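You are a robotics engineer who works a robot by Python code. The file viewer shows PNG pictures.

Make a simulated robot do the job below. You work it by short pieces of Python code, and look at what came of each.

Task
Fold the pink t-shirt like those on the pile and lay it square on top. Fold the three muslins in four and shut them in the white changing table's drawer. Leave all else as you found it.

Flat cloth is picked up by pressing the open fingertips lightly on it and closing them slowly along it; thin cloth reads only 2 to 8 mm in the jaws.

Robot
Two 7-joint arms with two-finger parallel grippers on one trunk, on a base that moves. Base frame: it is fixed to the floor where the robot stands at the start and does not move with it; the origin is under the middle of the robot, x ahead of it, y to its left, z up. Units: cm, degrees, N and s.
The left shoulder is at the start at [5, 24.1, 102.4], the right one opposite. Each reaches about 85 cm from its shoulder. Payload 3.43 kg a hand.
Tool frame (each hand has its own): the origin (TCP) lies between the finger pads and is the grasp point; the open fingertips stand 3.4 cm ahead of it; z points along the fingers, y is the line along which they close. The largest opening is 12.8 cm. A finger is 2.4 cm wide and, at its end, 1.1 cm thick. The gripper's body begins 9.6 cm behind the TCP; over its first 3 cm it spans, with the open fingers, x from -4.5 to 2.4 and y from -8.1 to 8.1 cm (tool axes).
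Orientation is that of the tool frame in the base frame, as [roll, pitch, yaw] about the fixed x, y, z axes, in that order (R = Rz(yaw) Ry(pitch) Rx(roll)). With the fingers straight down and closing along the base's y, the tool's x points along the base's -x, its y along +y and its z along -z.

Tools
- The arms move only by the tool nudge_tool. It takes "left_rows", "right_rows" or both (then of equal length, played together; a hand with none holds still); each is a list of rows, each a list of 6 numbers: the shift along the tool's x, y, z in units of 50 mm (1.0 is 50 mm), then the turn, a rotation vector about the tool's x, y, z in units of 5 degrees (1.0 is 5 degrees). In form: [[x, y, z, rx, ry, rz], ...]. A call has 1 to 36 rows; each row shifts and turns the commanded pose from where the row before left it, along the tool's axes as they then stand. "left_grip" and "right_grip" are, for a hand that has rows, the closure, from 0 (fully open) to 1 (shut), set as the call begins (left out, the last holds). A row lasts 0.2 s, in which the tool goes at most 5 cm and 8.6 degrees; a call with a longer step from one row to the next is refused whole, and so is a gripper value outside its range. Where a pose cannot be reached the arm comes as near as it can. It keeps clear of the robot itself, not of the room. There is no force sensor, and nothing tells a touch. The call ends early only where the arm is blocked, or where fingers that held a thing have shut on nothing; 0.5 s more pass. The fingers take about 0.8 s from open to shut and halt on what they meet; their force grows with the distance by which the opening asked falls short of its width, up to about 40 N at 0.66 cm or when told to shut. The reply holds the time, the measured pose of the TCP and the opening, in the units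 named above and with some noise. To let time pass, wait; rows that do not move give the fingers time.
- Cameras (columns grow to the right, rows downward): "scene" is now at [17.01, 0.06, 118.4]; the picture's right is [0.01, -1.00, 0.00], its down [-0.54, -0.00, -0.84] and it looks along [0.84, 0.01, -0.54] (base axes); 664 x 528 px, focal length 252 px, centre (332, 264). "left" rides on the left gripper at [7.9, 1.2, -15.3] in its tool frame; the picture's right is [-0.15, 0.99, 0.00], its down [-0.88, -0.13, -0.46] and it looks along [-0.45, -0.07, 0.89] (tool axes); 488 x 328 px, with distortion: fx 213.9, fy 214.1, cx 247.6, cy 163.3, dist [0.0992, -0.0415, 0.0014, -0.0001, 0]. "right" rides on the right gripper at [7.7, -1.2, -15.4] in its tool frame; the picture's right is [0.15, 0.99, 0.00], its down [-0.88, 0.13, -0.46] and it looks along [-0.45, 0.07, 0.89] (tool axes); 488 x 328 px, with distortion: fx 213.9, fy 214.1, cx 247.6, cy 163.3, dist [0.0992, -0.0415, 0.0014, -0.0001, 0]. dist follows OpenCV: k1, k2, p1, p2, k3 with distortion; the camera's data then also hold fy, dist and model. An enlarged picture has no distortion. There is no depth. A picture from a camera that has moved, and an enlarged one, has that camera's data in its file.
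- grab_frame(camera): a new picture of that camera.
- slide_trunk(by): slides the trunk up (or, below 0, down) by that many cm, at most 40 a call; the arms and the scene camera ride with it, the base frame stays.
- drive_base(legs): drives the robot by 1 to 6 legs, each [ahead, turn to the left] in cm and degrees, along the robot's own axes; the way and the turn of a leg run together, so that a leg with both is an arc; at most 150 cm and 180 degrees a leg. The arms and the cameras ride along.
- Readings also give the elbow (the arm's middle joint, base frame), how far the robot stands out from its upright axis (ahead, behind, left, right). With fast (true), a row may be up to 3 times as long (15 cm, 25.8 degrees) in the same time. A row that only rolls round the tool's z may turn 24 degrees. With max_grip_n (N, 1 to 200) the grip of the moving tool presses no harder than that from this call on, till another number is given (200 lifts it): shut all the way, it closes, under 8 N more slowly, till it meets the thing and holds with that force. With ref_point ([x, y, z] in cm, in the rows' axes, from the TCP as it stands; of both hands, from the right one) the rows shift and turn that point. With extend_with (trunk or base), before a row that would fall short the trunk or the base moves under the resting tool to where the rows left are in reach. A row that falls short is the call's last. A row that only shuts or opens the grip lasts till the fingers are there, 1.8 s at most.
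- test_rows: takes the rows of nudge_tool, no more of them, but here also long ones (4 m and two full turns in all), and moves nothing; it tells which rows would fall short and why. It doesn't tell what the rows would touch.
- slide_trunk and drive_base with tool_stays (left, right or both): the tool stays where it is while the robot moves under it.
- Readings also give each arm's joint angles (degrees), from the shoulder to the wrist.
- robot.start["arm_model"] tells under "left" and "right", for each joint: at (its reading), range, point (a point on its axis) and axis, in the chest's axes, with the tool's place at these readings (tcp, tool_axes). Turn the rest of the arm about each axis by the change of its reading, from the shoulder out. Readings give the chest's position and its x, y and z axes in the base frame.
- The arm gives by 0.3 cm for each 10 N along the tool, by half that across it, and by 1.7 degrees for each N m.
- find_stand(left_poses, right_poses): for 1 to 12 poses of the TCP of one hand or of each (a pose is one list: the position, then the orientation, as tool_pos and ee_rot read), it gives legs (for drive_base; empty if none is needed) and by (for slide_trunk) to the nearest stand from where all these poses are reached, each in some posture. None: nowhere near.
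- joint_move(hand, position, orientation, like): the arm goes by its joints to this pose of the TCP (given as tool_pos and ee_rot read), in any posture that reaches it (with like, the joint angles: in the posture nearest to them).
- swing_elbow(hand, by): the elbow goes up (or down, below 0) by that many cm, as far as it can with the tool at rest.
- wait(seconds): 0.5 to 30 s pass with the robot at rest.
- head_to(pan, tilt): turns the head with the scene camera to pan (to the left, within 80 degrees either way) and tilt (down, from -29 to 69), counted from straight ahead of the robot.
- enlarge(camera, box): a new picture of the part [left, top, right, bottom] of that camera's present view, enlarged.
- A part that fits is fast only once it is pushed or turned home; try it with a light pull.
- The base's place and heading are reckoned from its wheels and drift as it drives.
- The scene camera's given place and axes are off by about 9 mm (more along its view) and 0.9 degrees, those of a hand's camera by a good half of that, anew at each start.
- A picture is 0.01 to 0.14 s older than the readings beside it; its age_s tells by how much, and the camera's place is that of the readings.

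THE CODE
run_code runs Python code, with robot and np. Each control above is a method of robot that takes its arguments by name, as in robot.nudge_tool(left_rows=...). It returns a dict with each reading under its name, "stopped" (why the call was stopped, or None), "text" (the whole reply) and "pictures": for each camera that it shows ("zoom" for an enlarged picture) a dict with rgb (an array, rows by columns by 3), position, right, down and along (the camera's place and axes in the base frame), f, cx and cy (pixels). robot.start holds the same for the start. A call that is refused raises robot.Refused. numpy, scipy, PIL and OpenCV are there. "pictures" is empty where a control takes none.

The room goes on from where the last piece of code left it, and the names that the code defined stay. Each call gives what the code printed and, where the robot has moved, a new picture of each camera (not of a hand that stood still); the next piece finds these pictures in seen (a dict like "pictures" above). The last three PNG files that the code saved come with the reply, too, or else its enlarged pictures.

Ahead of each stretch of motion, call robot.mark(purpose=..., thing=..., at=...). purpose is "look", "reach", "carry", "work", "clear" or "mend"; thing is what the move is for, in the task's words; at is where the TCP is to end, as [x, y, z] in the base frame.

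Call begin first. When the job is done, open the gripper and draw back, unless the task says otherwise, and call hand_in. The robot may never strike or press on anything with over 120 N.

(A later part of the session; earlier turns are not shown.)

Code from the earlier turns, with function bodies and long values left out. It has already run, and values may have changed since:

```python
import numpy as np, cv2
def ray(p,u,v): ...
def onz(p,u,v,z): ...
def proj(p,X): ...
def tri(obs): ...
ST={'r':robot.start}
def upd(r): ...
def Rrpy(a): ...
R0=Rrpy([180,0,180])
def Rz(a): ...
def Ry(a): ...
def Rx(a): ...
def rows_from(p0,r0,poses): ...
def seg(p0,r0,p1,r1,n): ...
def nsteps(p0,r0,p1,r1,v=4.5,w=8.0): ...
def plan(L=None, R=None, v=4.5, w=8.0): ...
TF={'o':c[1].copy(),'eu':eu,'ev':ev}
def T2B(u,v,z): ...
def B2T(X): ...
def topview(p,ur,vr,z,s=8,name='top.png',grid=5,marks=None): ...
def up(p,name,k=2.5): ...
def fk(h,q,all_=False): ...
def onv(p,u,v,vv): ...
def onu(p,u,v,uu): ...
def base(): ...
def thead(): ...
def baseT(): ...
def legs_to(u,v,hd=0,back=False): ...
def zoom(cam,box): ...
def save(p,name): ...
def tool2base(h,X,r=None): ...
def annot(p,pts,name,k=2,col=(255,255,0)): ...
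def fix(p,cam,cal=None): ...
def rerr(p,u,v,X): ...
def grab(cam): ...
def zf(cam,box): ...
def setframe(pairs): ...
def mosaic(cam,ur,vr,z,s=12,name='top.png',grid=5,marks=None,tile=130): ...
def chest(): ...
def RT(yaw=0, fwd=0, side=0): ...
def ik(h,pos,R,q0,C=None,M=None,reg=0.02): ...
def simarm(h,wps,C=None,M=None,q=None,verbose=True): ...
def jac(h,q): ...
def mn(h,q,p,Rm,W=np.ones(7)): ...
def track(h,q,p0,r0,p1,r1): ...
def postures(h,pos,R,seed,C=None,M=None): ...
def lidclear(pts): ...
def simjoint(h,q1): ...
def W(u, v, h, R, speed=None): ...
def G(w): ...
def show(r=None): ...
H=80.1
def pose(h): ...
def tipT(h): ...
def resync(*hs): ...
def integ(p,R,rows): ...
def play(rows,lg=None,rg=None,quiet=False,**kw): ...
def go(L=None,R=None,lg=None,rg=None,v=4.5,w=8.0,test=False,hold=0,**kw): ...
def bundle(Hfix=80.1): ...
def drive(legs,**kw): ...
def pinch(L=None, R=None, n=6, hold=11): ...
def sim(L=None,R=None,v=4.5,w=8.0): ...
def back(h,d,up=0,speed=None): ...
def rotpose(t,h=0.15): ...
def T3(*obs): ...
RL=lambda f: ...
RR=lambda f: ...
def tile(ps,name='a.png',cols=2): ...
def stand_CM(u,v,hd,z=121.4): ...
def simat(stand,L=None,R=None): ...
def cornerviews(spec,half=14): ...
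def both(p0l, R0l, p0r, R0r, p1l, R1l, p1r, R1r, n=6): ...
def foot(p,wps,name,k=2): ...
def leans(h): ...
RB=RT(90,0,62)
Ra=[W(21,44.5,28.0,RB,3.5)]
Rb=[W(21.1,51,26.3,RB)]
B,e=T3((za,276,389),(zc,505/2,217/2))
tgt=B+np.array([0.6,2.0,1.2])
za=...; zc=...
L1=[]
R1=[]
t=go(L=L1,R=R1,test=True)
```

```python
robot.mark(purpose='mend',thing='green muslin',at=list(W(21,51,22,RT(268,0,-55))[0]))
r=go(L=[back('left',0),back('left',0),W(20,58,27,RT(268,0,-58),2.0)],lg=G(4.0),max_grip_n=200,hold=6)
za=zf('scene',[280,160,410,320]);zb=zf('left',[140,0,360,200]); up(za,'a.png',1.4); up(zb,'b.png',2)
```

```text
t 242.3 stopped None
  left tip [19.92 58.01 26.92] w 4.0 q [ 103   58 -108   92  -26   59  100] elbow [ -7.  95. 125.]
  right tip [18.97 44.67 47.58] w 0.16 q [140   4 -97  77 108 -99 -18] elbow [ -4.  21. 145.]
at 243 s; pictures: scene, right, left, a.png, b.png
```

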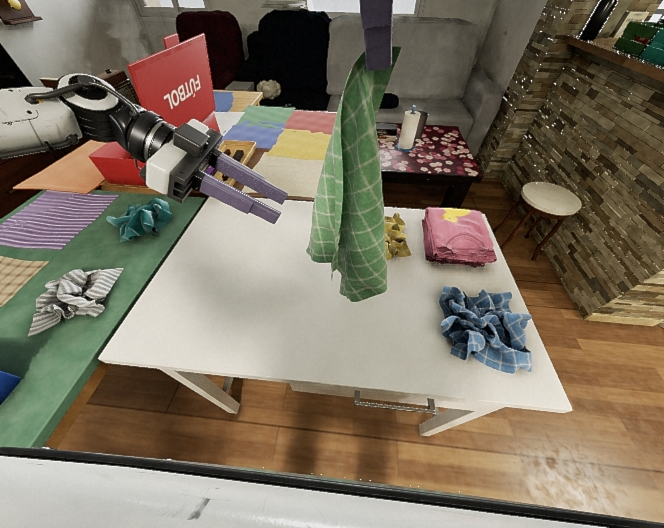

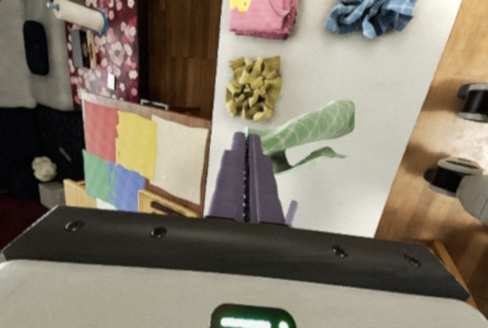

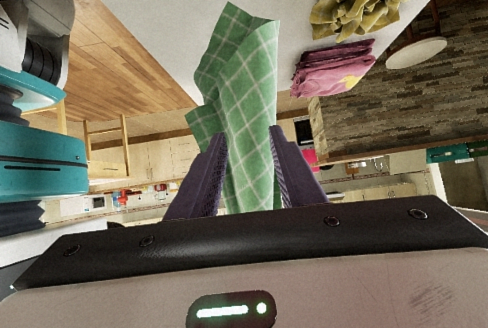

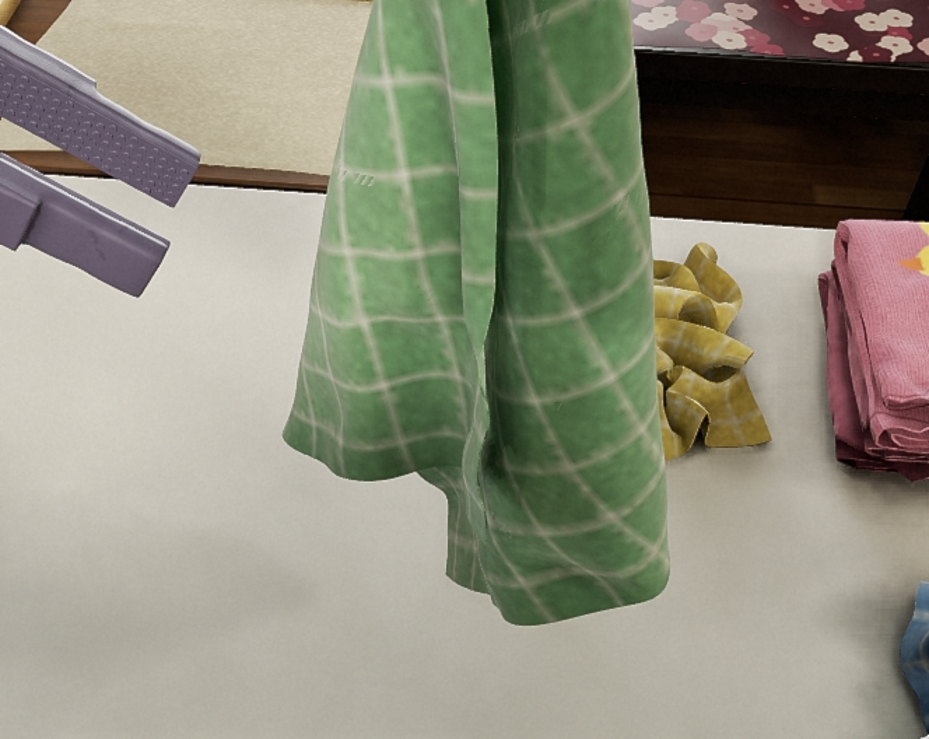

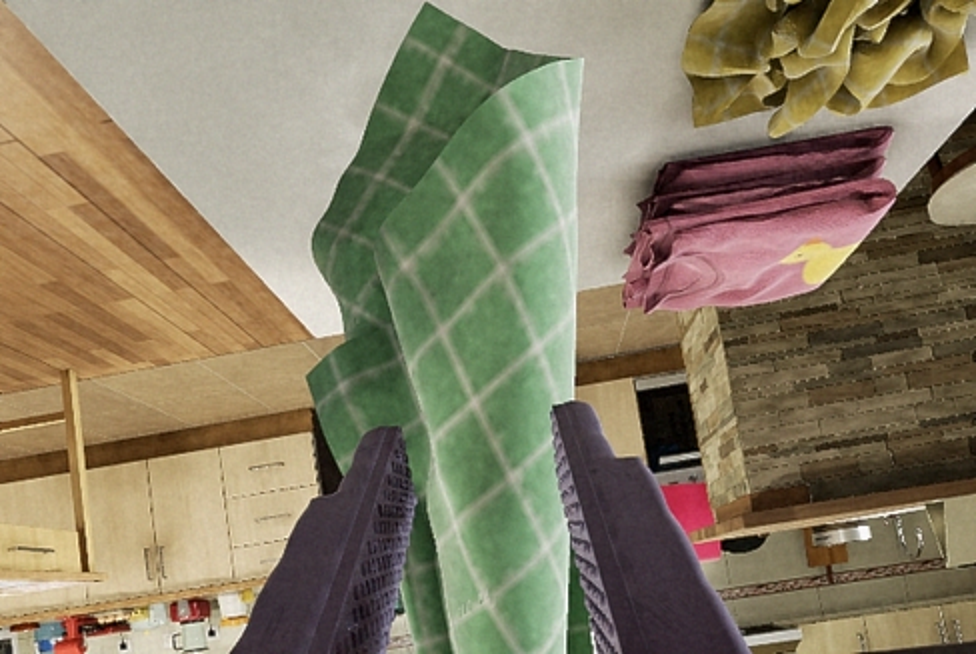

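```python
def RH(heading,lean,top=False): return Rz(thead()+heading)*Ry(-lean)*Rz(180 if top else 0)*R0
def RHr(heading,lean,roll): return Rz(thead()+heading)*Ry(-lean)*Rz(roll)*R0
resync()
La=[W(18,58.5,26,RHr(-84,58,-60)),W(16,59,25,RHr(-77,58,-120)),W(15,59,24,RHr(-70,60,-180))]
Ra=[W(19.5,44.6,47.5,RT(68,30,-8)),W(20,44.6,47.5,RT(46,30,-6)),W(20,44.6,47.5,RT(25,30,-4))]
sim(La,Ra); t=go(L=La,R=Ra,test=True,w=8.4)
if 'every row' in t['text']:
    r=go(L=La,R=Ra,w=8.4); r=upd(robot.wait(seconds=2.5))
    za=zf('scene',[280,160,410,320]);zb=zf('left',[140,60,360,230]);zc=zf('right',[220,70,400,210]); up(za,'a.png',1.4); up(zb,'b.png',2); up(zc,'c.png',2)
```

```text
l [ 17.7  61.4 107.9] q [ 96  66 -99 103 -36  53  52] err 0.0 elbow [-10.  97. 122.] wrist [ 16.  81. 120.] lid 14.5
l [ 15.4  61.8 106.9] q [ 89  74 -93 114 -45  46   2] err 0.0 elbow [-14.  99. 121.] wrist [ 11.  81. 119.] lid 11.3
l [ 14.   61.8 105.8] q [ 82  79 -89 122 -52  36 -51] err 0.0 elbow [-16. 100. 120.] wrist [  7.  81. 118.] lid 8.9
r [ 17.8  45.1 130.5] q [141   5 -98  78 109 -96   3] err 0.0 elbow [ -4.  21. 145.] wrist [  6.  48. 151.] 
r [ 18.3  45.  130.5] q [ 142    6 -100   78  110  -93   24] err 0.0 elbow [ -4.  20. 145.] wrist [  7.  47. 151.] 
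r [ 18.3  44.8 130.5] q [ 143    8 -101   80  112  -90   44] err 0.0 elbow [ -5.  19. 146.] wrist [  7.  46. 151.] 
21 rows: every row is in reach
t 251.8 stopped None
  left tip [14.98 58.99 23.97] w 4.0 q [ 80  79 -86 122 -53  37 -51] elbow [-16. 100. 120.]
  right tip [19.99 44.62 47.47] w 0.16 q [ 144    8 -103   80  113  -90   44] elbow [ -5.  19. 146.]
at 254 s; pictures: scene, right, left, a.png, b.png, c.png
```

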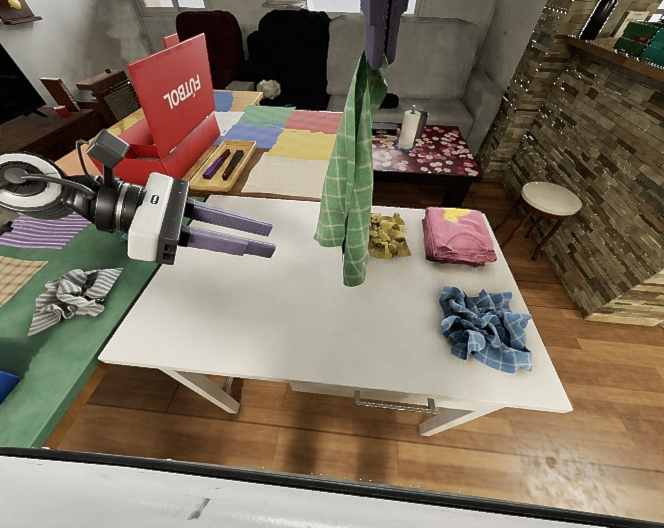

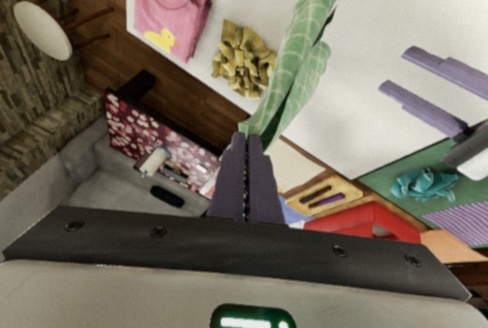

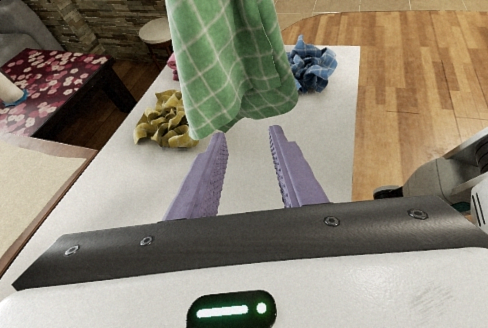

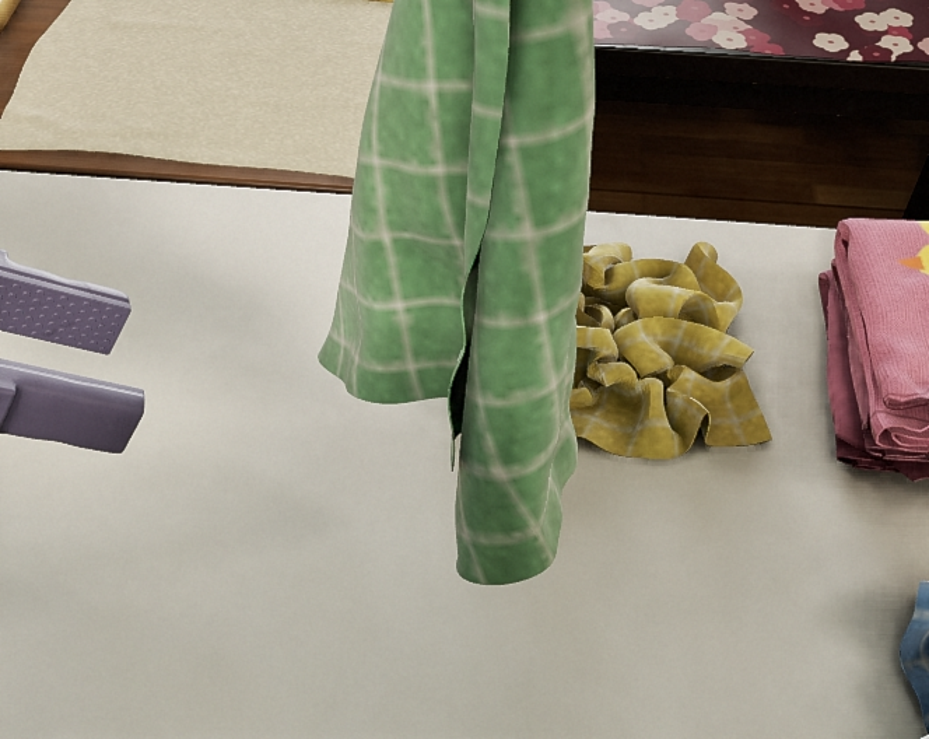

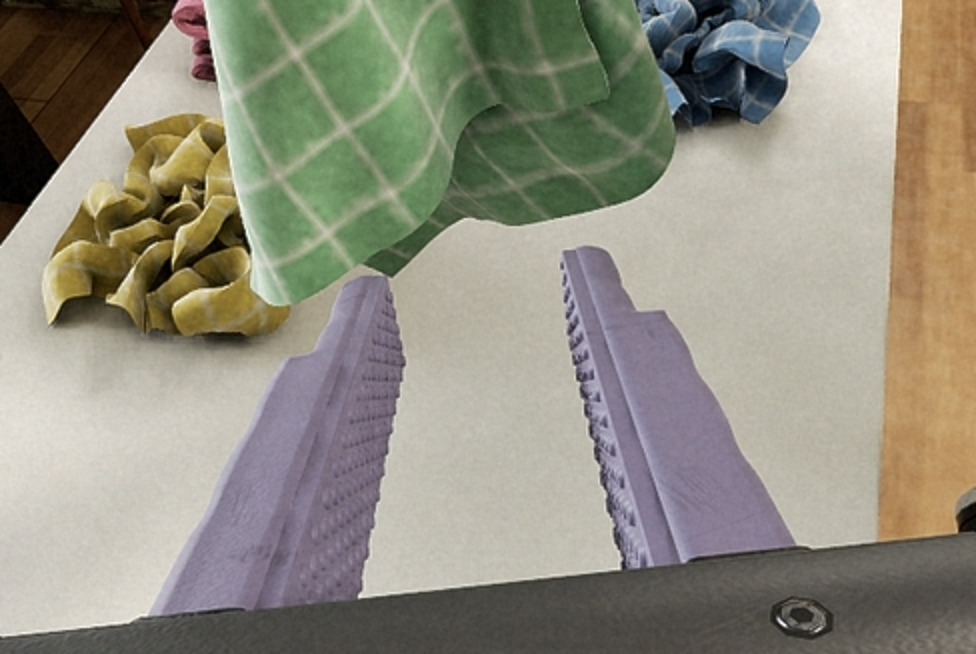

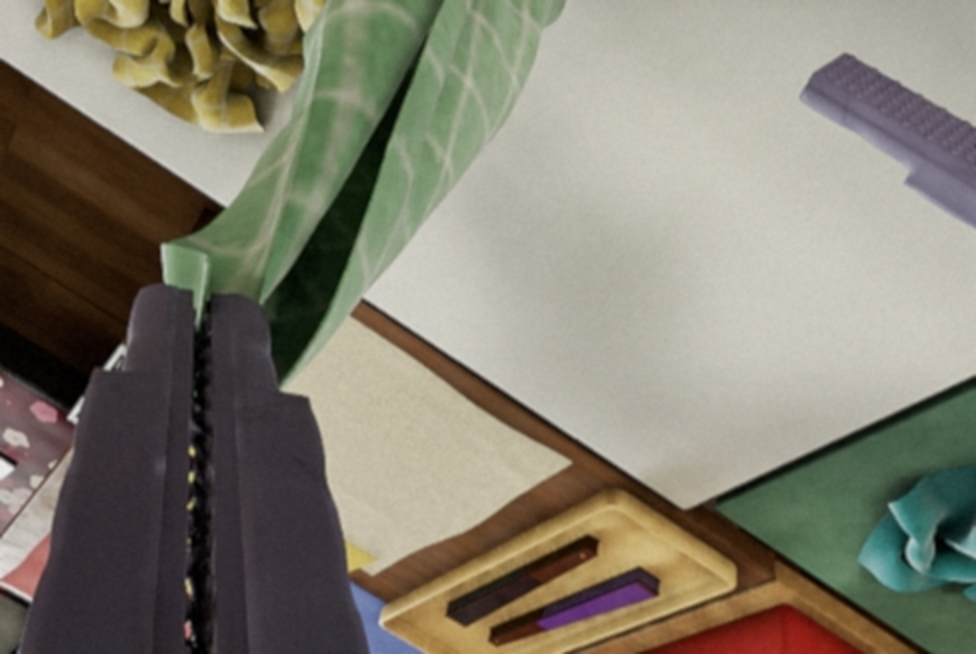

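```python
print('C4',T3((za,453/1.4,472/1.4),(zb,607/2,97/2)))
print('C4 edge knee',T3((za,449/1.4,398/1.4),(zb,500/2,104/2)))
print('far lobe',T3((za,318/1.4,358/1.4),(zb,280/2,305/2)))
print('near lobe',T3((za,497/1.4,584/1.4),(zb,672/2,165/2)))
r=upd(robot.wait(seconds=2))
za=zf('scene',[280,160,410,320]);zb=zf('left',[140,10,360,180]); up(za,'a.png',1.4); up(zb,'b.png',2)
```

```text
C4 (array([14.24, 47.06, 20.7 ]), 0.0)
C4 edge knee (array([17.99, 47.54, 20.55]), 0.14)
far lobe (array([25.4 , 53.97, 15.28]), 0.16)
near lobe (array([12.19, 45.1 , 16.38]), 0.18)
at 256 s; pictures: scene, a.png, b.png
```

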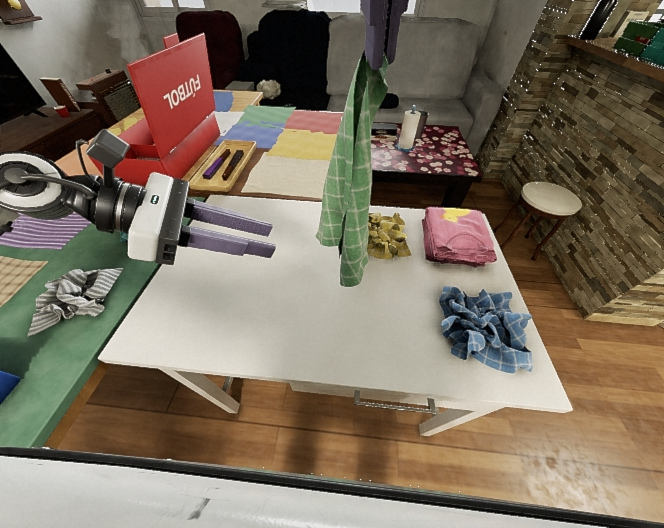

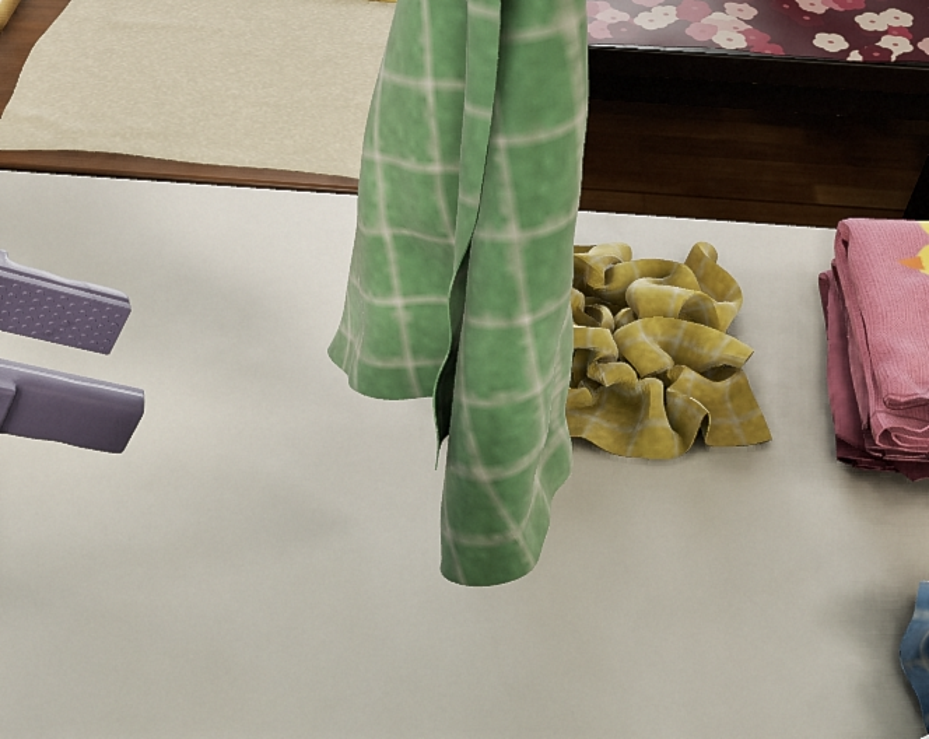

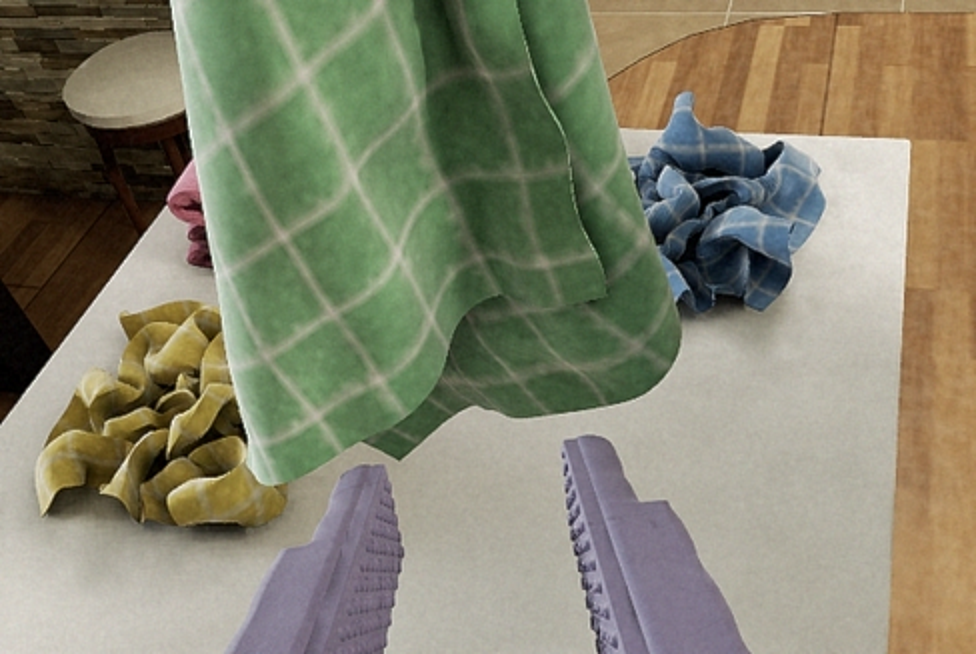

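```python
def lidok(L,lim=10.5):
    C,M=chest(); q=np.array(ST['r']['left_joint angles'],float); cur=pose('left'); mc=[]
    for wp in L:
        for p,r_ in seg(*cur,wp[0],wp[1],nsteps(*cur,wp[0],wp[1],2.5,6)):
            q,e=mn('left',q,M.T@(p-C),M.T@r_.as_matrix()); mc.append(lidclear((fk('left',q,True)[2]@M.T+C)[[1,3,5]]))
        cur=wp[:2]
    ok=min(mc)>=min(lim,mc[0]-0.3)
    if not ok: print('LID',min(mc))
    return ok
def safe(L=None,R=None,**kw):
    t=go(L=L,R=R,test=True,**kw); return 'every row' in t['text'] and (L is None or lidok(L))
La=[W(16,56,24.5,RHr(-68,58,180),1.0),W(17,52,25,RHr(-62,56,180),1.0)]
Ra=[W(22.5,42,47.5,RT(0,30,-2),0.9),W(25,39,47.5,RT(-25,30,0),0.9)]
sim(La,Ra)
if safe(La,Ra,w=5):
    r=go(L=La,R=Ra,w=5); r=upd(robot.wait(seconds=3))
    za=zf('scene',[300,150,430,310]);zb=zf('left',[140,10,360,180]); up(za,'a.png',1.4); up(zb,'b.png',2)
```

```text
l [ 14.9  58.7 106.4] q [ 84  74 -88 124 -65  35 -34] err 0.0 elbow [-14.  99. 120.] wrist [  7.  77. 119.] lid 9.5
l [ 15.7  54.5 107. ] q [ 91  66 -93 128 -90  32  -1] err 0.0 elbow [-10.  97. 121.] wrist [  6.  72. 120.] lid 12.5
r [ 20.8  42.1 130.5] q [ 144   12 -106   80  114  -86   64] err 0.0 elbow [ -5.  17. 146.] wrist [  9.  43. 151.] 
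r [ 23.3  39.  130.5] q [ 143   16 -110   80  115  -82   83] err 0.0 elbow [ -5.  15. 145.] wrist [ 12.  39. 151.] 
12 rows: every row is in reach
t 259.4 stopped None
  left tip [16.96 51.95 24.98] w 4.0 q [ 92  66 -95 128 -90  31  -1] elbow [-10.  97. 122.]
  right tip [25.01 39.01 47.41] w 0.16 q [ 143   16 -110   80  114  -82   84] elbow [ -5.  15. 145.]
at 262 s; pictures: scene, right, left, a.png, b.png
```

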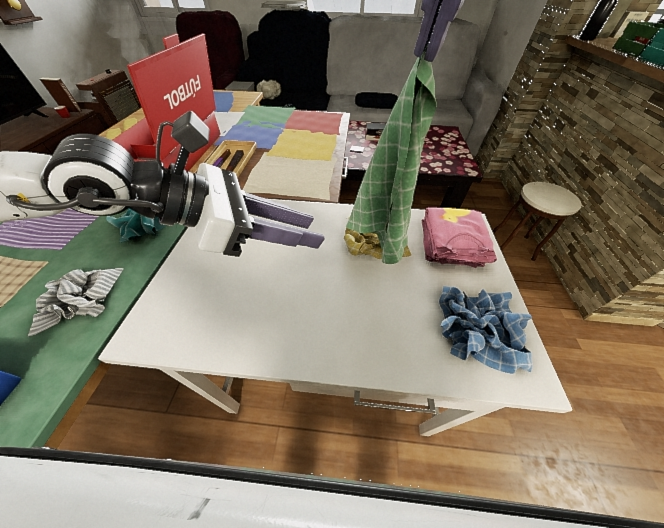

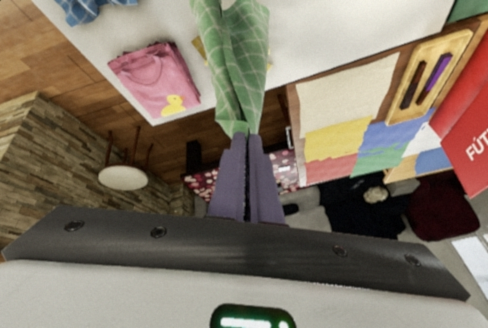

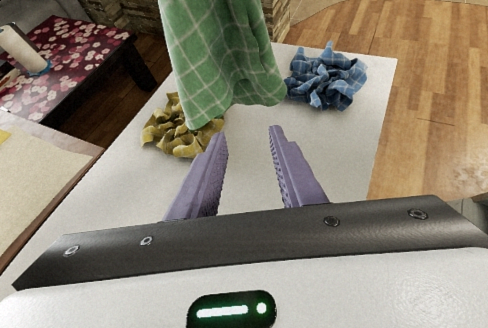

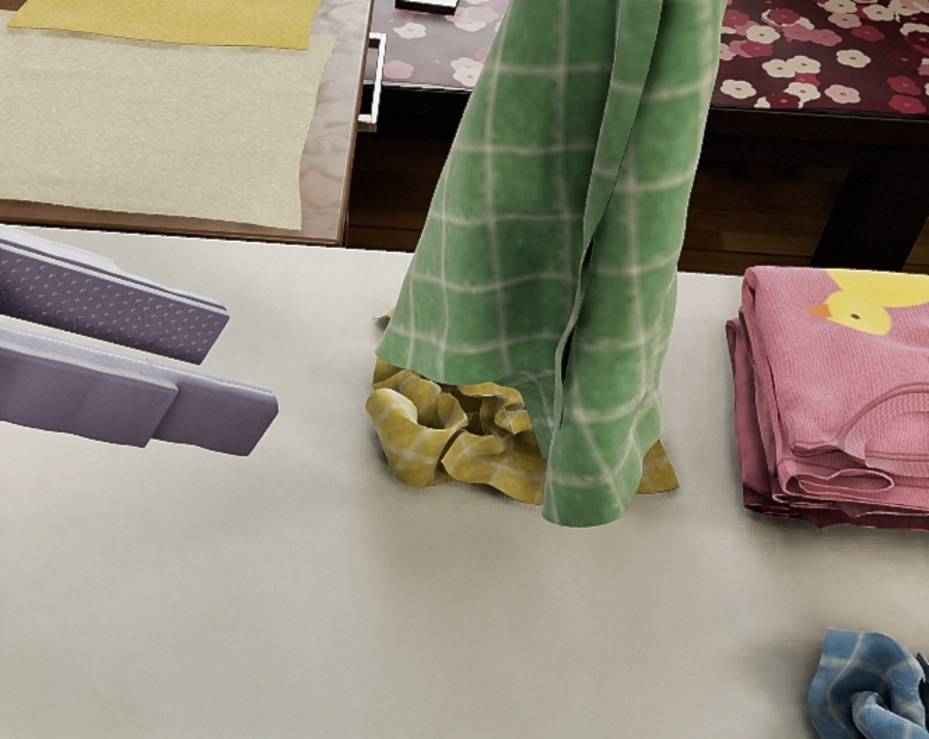

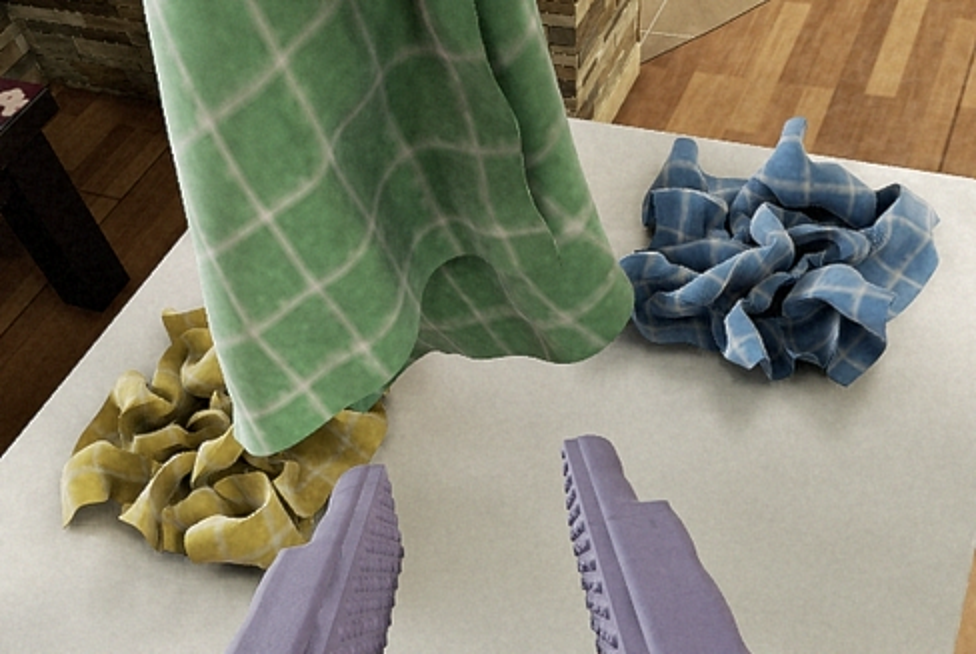

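```python
C4,e=T3((za,556/1.4,425/1.4),(zb,558/2,262/2)); print(C4,e)
RG=RHr(-25,58,180); dG=RG.apply([0,0,1]); dG=np.array([dG@TF['eu'],dG@TF['ev'],dG[2]])
pre=np.array([19.8,41.5,21.8])-6*dG; print(pre)
La=[W(14,48,25,RHr(-43,57,180),2),W(*pre,RG,2)]
sim(La+[W(21.5,41,21.5,RG)],None)
if safe(La):
    robot.mark(purpose='reach',thing='green muslin',at=list(W(21.5,41,21.5,RG)[0]))
    r=go(L=La,lg=G(3.4))
    za=zf('scene',[320,170,430,290]);zb=zf('left',[160,30,340,180]); up(za,'a.png',1.4); up(zb,'b.png',2)
```

```text
[19.83 39.67 20.92] 0.03
[15.19 43.65 24.98]
l [ 11.9  49.9 107. ] q [  83   53  -86  142 -140   56   60] err 1.5 elbow [ -4.  93. 119.] wrist [ -1.  63. 120.] lid 14.0
l [ 12.6  44.9 106.9] q [  76   26  -83  140 -156   93   80] err 1.6 elbow [  4.  81. 114.] wrist [ -6.  53. 119.] lid 15.9
l [ 18.9  42.2 103.4] q [  73   24  -86  125 -160   81   76] err 0.0 elbow [  4.  80. 113.] wrist [  1.  51. 116.] lid 24.9
6 rows: left hand would fall short: row 3 (row 3: joint 4 at its end (1 is at the shoulder); short by 0.4 cm and 1.0 degrees; another posture of the arm reaches the last pose; with extend_with the robot looks for a place from which the rows are in reach)
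at 262 s; pictures: scene
```

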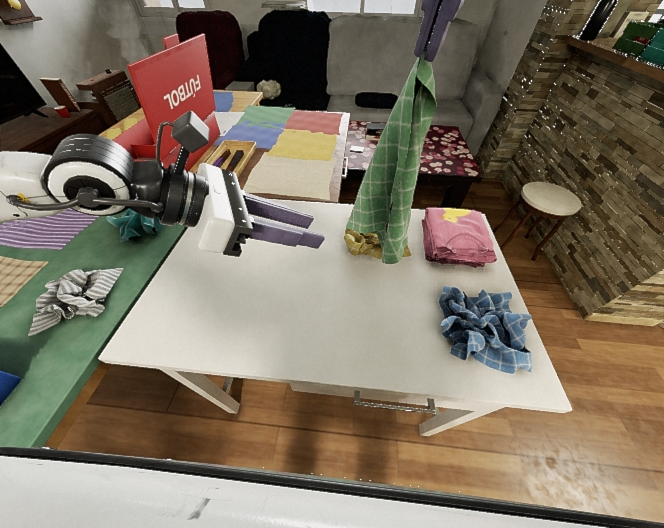

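```python
show()
ps=grab('scene'); pl=grab('left'); pr=grab('right')
up(ps,'a.png',2); up(pl,'b.png',2); up(pr,'c.png',2)
```

```text
t 262.5 stopped None
  left tip [16.95 51.93 24.99] w 4.0 q [ 92  66 -95 128 -90  31  -1] elbow [-10.  97. 122.]
  right tip [24.99 38.98 47.42] w 0.16 q [ 144   16 -110   80  114  -82   84] elbow [ -5.  15. 145.]
at 262 s; pictures: a.png, b.png, c.png
```

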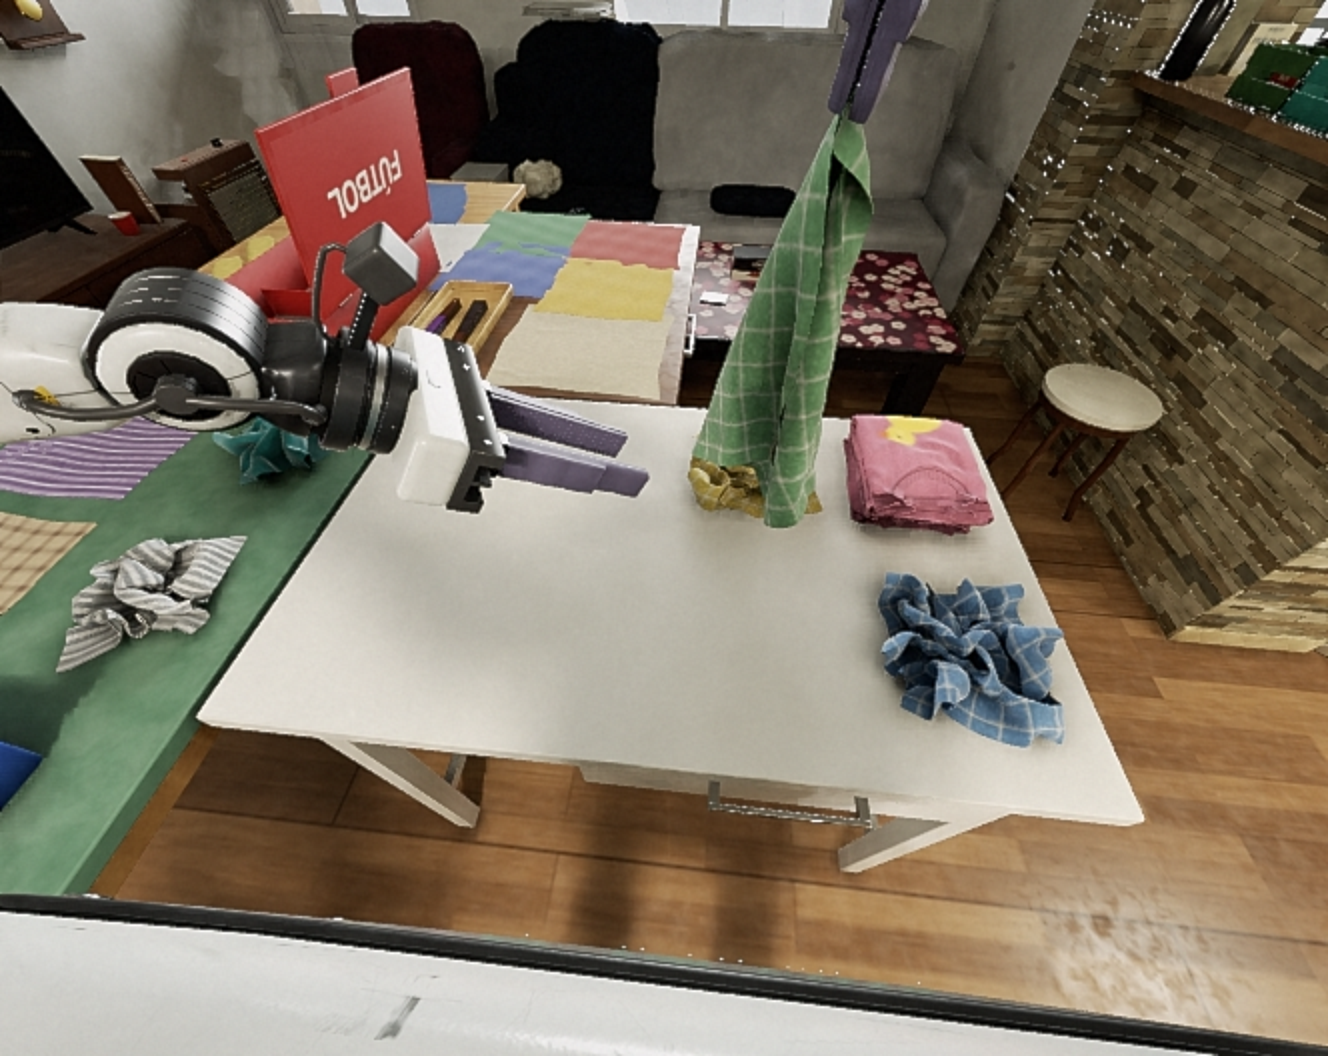

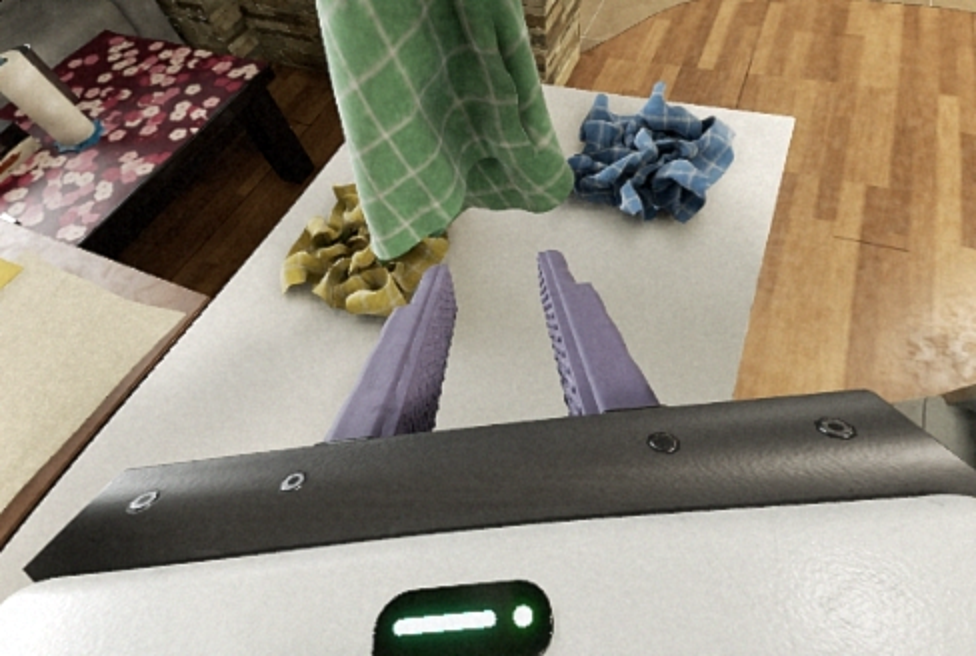

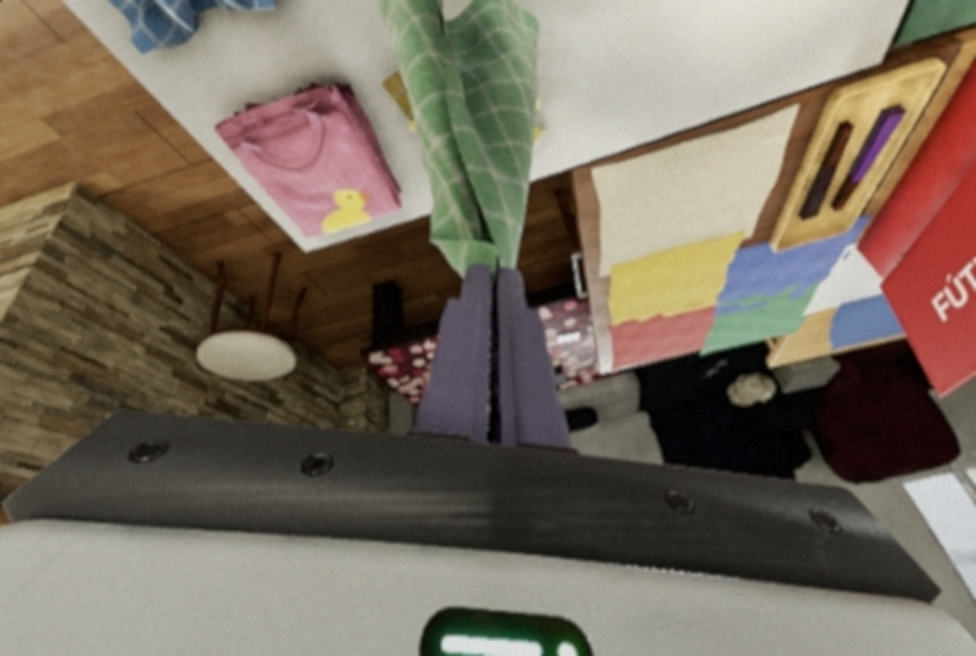

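```python
z1=zf('scene',[335,150,465,275]); z2=zf('left',[150,0,330,140]); z3=zf('scene',[345,40,475,165])
up(z1,'a.png',1.5); up(z2,'b.png',2); up(z3,'c.png',1.5)
print(z1['rgb'].shape,z2['rgb'].shape)
```

```text
(528, 664, 3) (327, 488, 3)
at 262 s; pictures: a.png, b.png, c.png
```

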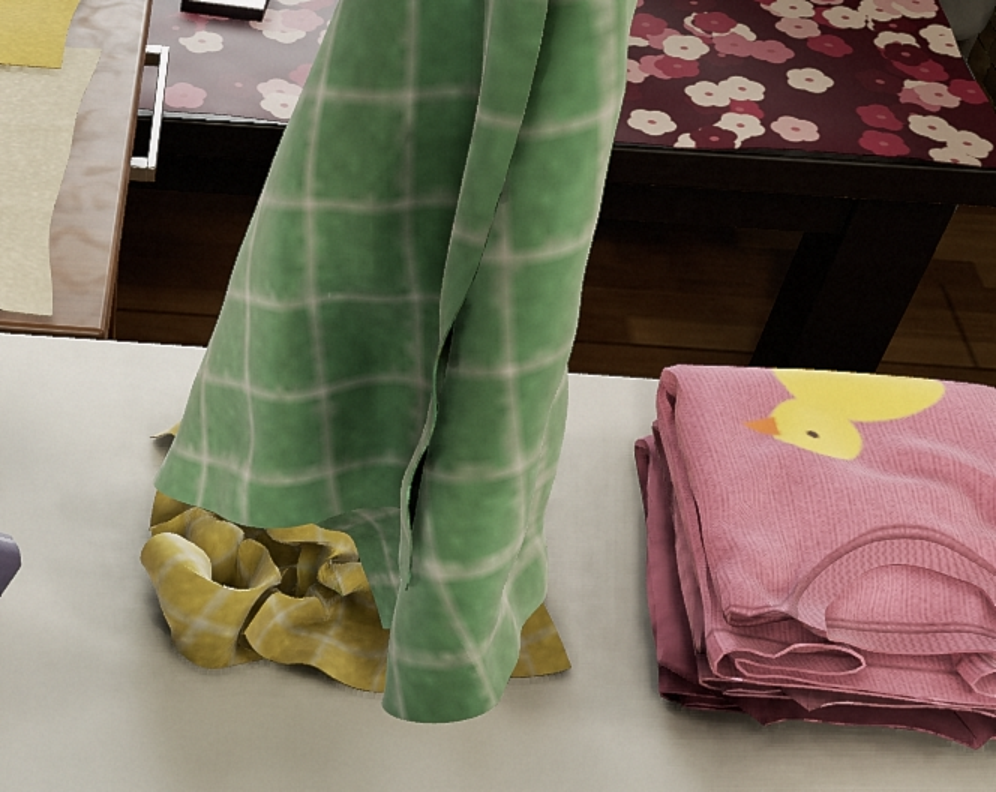

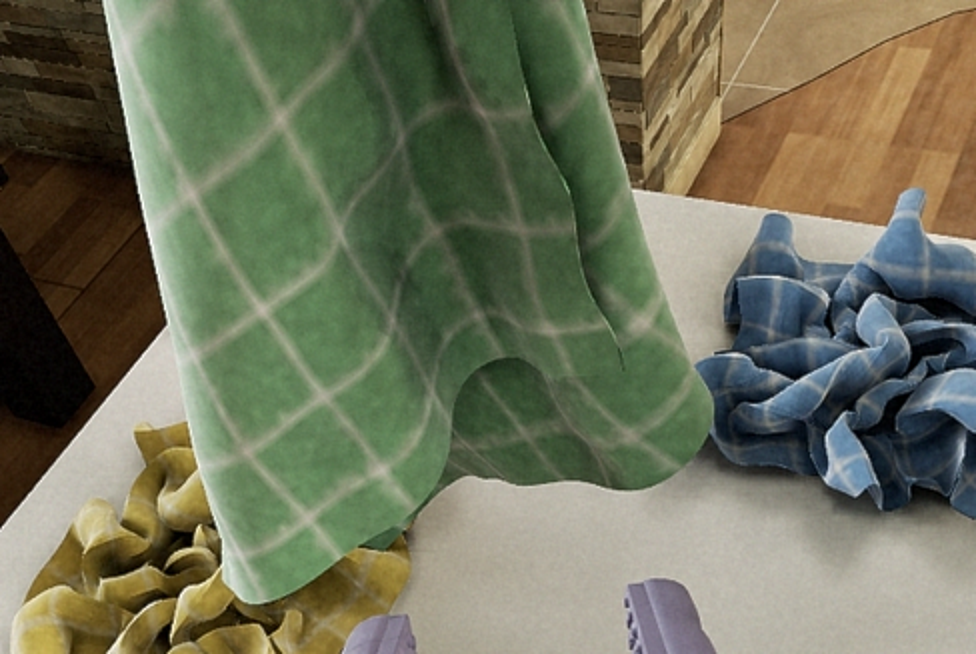

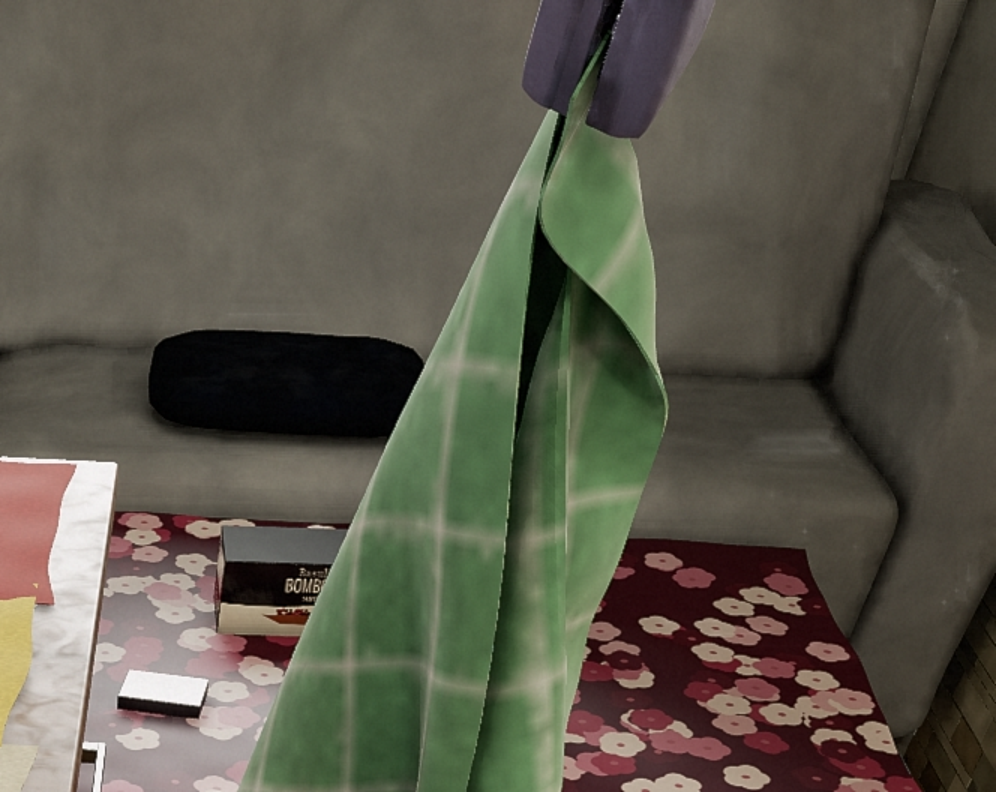

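```python
am=robot.start['arm_model']
for h in ('left','right'): print(h,[j['range'] for j in am[h]['joints']] if 'joints' in am[h] else am[h])
print(chest()[0], B2T(chest()[0]))
for (du,dv,dh) in [(10,6,2),(14,8,2),(14,12,0)]:
  print('shift',du,dv,dh)
  sim(R=[W(25+du,39+dv,47.4+dh,RT(-25,42,0))])
  for hd,ln in [(-35,72),(-45,72)]:
    c=np.array([19.8+du,39.7+dv,20.9+dh]); Rl=RHr(hd,ln,180); d=np.array([np.cos(np.radians(hd)),np.sin(np.radians(hd)),0])
    sim(L=[W(*(c-6*d+[0,0,2]),Rl),W(*(c+2*d+[0,0,1]),Rl)])
```

```text
left {'at': [-13.79, 116.04, 34.49, 126.48, -58.72, 89.17, -132.69], 'range': [[-66.0, 170.0], [-23.0, 147.0], [-147.0, 147.0], [2.0, 144.0], [-164.0, 164.0], [-115.0, 115.0], [-172.0, 172.0]], 'point': [[5.0, 17.68, 0.0], [5.0, 24.12, 0.0], [5.97, 32.47, 3.97], [10.09, 51.47, 13.81], [17.87, 45.57, 14.72], [31.72, 30.6, 14.43], [31.72, 30.6, 8.93]], 'axis': [[0.0, -1.0, 0.0], [0.9712, 0.0, -0.2383], [-0.1046, -0.8985, -0.4264], [0.3734, 0.3618, -0.8542], [-0.6789, 0.734, 0.0141], [0.7341, 0.679, 0.0007], [-0.0007, -0.0002, 1.0]], 'slides': [False, False, False, False, False, False, False], 'tcp': [31.74, 30.6, -9.17], 'tool_axes': [[-1.0, -0.0014, -0.0007], [-0.0014, 1.0, 0.0002], [0.0007, 0.0002, -1.0]]}
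right {'at': [111.04, 18.2, -84.81, 101.34, 112.13, -97.16, 85.48], 'range': [[-66.0, 170.0], [-23.0, 147.0], [-147.0, 147.0], [2.0, 144.0], [-164.0, 164.0], [-115.0, 115.0], [-172.0, 172.0]], 'point': [[5.0, -17.67, 0.0], [5.0, -24.11, 0.0], [13.25, -27.02, 3.17], [33.0, -31.9, 10.96], [35.6, -22.65, 12.91], [37.2, -2.47, 15.47], [37.19, -2.47, 9.97]], 'axis': [[0.0, -1.0, 0.0], [0.359, 0.0, -0.9333], [0.8867, -0.3123, 0.341], [-0.3839, -0.086, 0.9194], [0.0785, 0.989, 0.1252], [0.9969, -0.079, -0.0008], [-0.0008, 0.0006, -1.0]], 'slides': [False, False, False, False, False, False, False], 'tcp': [37.18, -2.46, -8.13], 'tool_axes': [[-1.0, 0.0002, 0.0008], [0.0002, 1.0, 0.0006], [-0.0008, 0.0006, -1.0]]}
[ 33.11  16.91 121.24] [-28.81  45.35 121.24]
shift 10 6 2
r [ 32.7  45.  132. ] q [ 137    2 -113   60  106  -74   80] err 0.0 elbow [ -2.  22. 143.] wrist [ 17.  45. 150.] 
l [ 22.2  51.  106.1] q [  40   44  -52  130 -161   50   43] err 0.0 elbow [ -8.  90. 104.] wrist [  4.  64. 113.] lid 11.3
l [ 28.8  46.4 105.1] q [  47   32  -56  113 -161   47   39] err 0.0 elbow [ -3.  84. 103.] wrist [ 10.  59. 112.] lid 16.5
l [ 23.3  52.2 106.1] q [  66   57  -79  124 -153   26   51] err 0.0 elbow [ -7.  95. 114.] wrist [  7.  68. 113.] lid 10.5
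l [ 28.9  46.6 105.1] q [  69   42  -81  109 -153   27   50] err 0.0 elbow [ -1.  89. 113.] wrist [ 13.  62. 112.] lid 11.5
shift 14 8 2
r [ 36.7  47.  132. ] q [ 130   -8 -113   39  107  -75   71] err 0.0 elbow [ -0.  28. 140.] wrist [ 21.  47. 150.] 
l [ 26.2  53.  106.1] q [  59   51  -70  122 -161   39   55] err 0.0 elbow [ -6.  93. 111.] wrist [  8.  66. 113.] lid 11.3
l [ 32.8  48.4 105.1] q [  63   38  -72  105 -159   36   52] err 0.0 elbow [ -1.  87. 110.] wrist [ 14.  61. 112.] lid 12.8
l [ 27.3  54.2 106.1] q [  70   56  -82  115 -141   20   40] err 0.0 elbow [ -6.  94. 115.] wrist [ 11.  70. 113.] lid 11.2
l [ 32.9  48.6 105.1] q [  72   42  -83  100 -141   20   39] err 0.0 elbow [ -1.  89. 114.] wrist [ 17.  64. 112.] lid 12.1
shift 14 12 0
r [ 36.7  51.  130. ] q [ 128  -15 -113   32  107  -75   71] err 0.0 elbow [  0.  31. 139.] wrist [ 21.  51. 148.] 
l [ 26.2  57.  104.1] q [  54   58  -68  122 -160   31   54] err 0.0 elbow [ -9.  95. 111.] wrist [  8.  70. 111.] lid 9.3
l [ 32.8  52.4 103.1] q [  60   44  -71  106 -158   30   50] err 0.0 elbow [ -3.  90. 110.] wrist [ 14.  65. 110.] lid 10.5
l [ 27.3  58.2 104.1] q [  69   62  -84  113 -133   12   30] err 0.0 elbow [ -9.  96. 116.] wrist [ 11.  74. 111.] lid 10.0
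l [ 32.9  52.6 103.1] q [  70   47  -83  100 -134   14   31] err 0.0 elbow [ -3.  91. 114.] wrist [ 17.  68. 110.] lid 10.6
at 262 s; pictures: none, as the robot has not moved
```

```python
Rr=RHr(-25,36,-25); Rl=RHr(-50,70,180)
L=[W(22.5,47.8,23.0,Rl,1.2)]; R=[W(32,39,49,Rr,1.0)]
sim(L,R)
if safe(L,R,w=3):
    robot.mark(purpose='reach',thing='green muslin corner',at=L[0][0].tolist())
    go(L,R,w=3,hold=3,lg=G(3.6),max_grip_n=200)
    upd(robot.wait(seconds=1.5))
    pl=grab('left'); ps=grab('scene')
    c=T2B(27.6,41.8,H+22.5); q=proj(pl,[c])[0]; s=proj(ps,[c])[0]; print(q,s)
    zl=zf('left',[q[0]-90,max(0,q[1]-80),q[0]+90,max(0,q[1]-80)+140]); zs=zf('scene',[s[0]-50,s[1]-60,s[0]+50,s[1]+30])
    up(zl,'a.png',2); up(zs,'b.png',1.5)
```

```text
l [ 20.4  50.2 104.3] q [  66   56  -82  126 -150   25   47] err 0.0 elbow [ -7.  94. 114.] wrist [  6.  67. 112.] lid 10.6
r [ 30.2  39.8 131.9] q [ 139   -3 -118   53  111  -89   95] err 0.0 elbow [ -3.  25. 144.] wrist [ 18.  46. 151.] 
9 rows: every row is in reach
t 265.0 stopped None
  left tip [22.48 47.78 22.95] w 3.6 q [  66   56  -81  125 -149   25   45] elbow [ -7.  94. 114.]
  right tip [32.03 38.99 48.97] w 0.16 q [ 139   -3 -118   53  111  -89   96] elbow [ -3.  25. 144.]
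[243.51  98.87] [373.94 207.98]
at 268 s; pictures: scene, right, left, a.png, b.png
```

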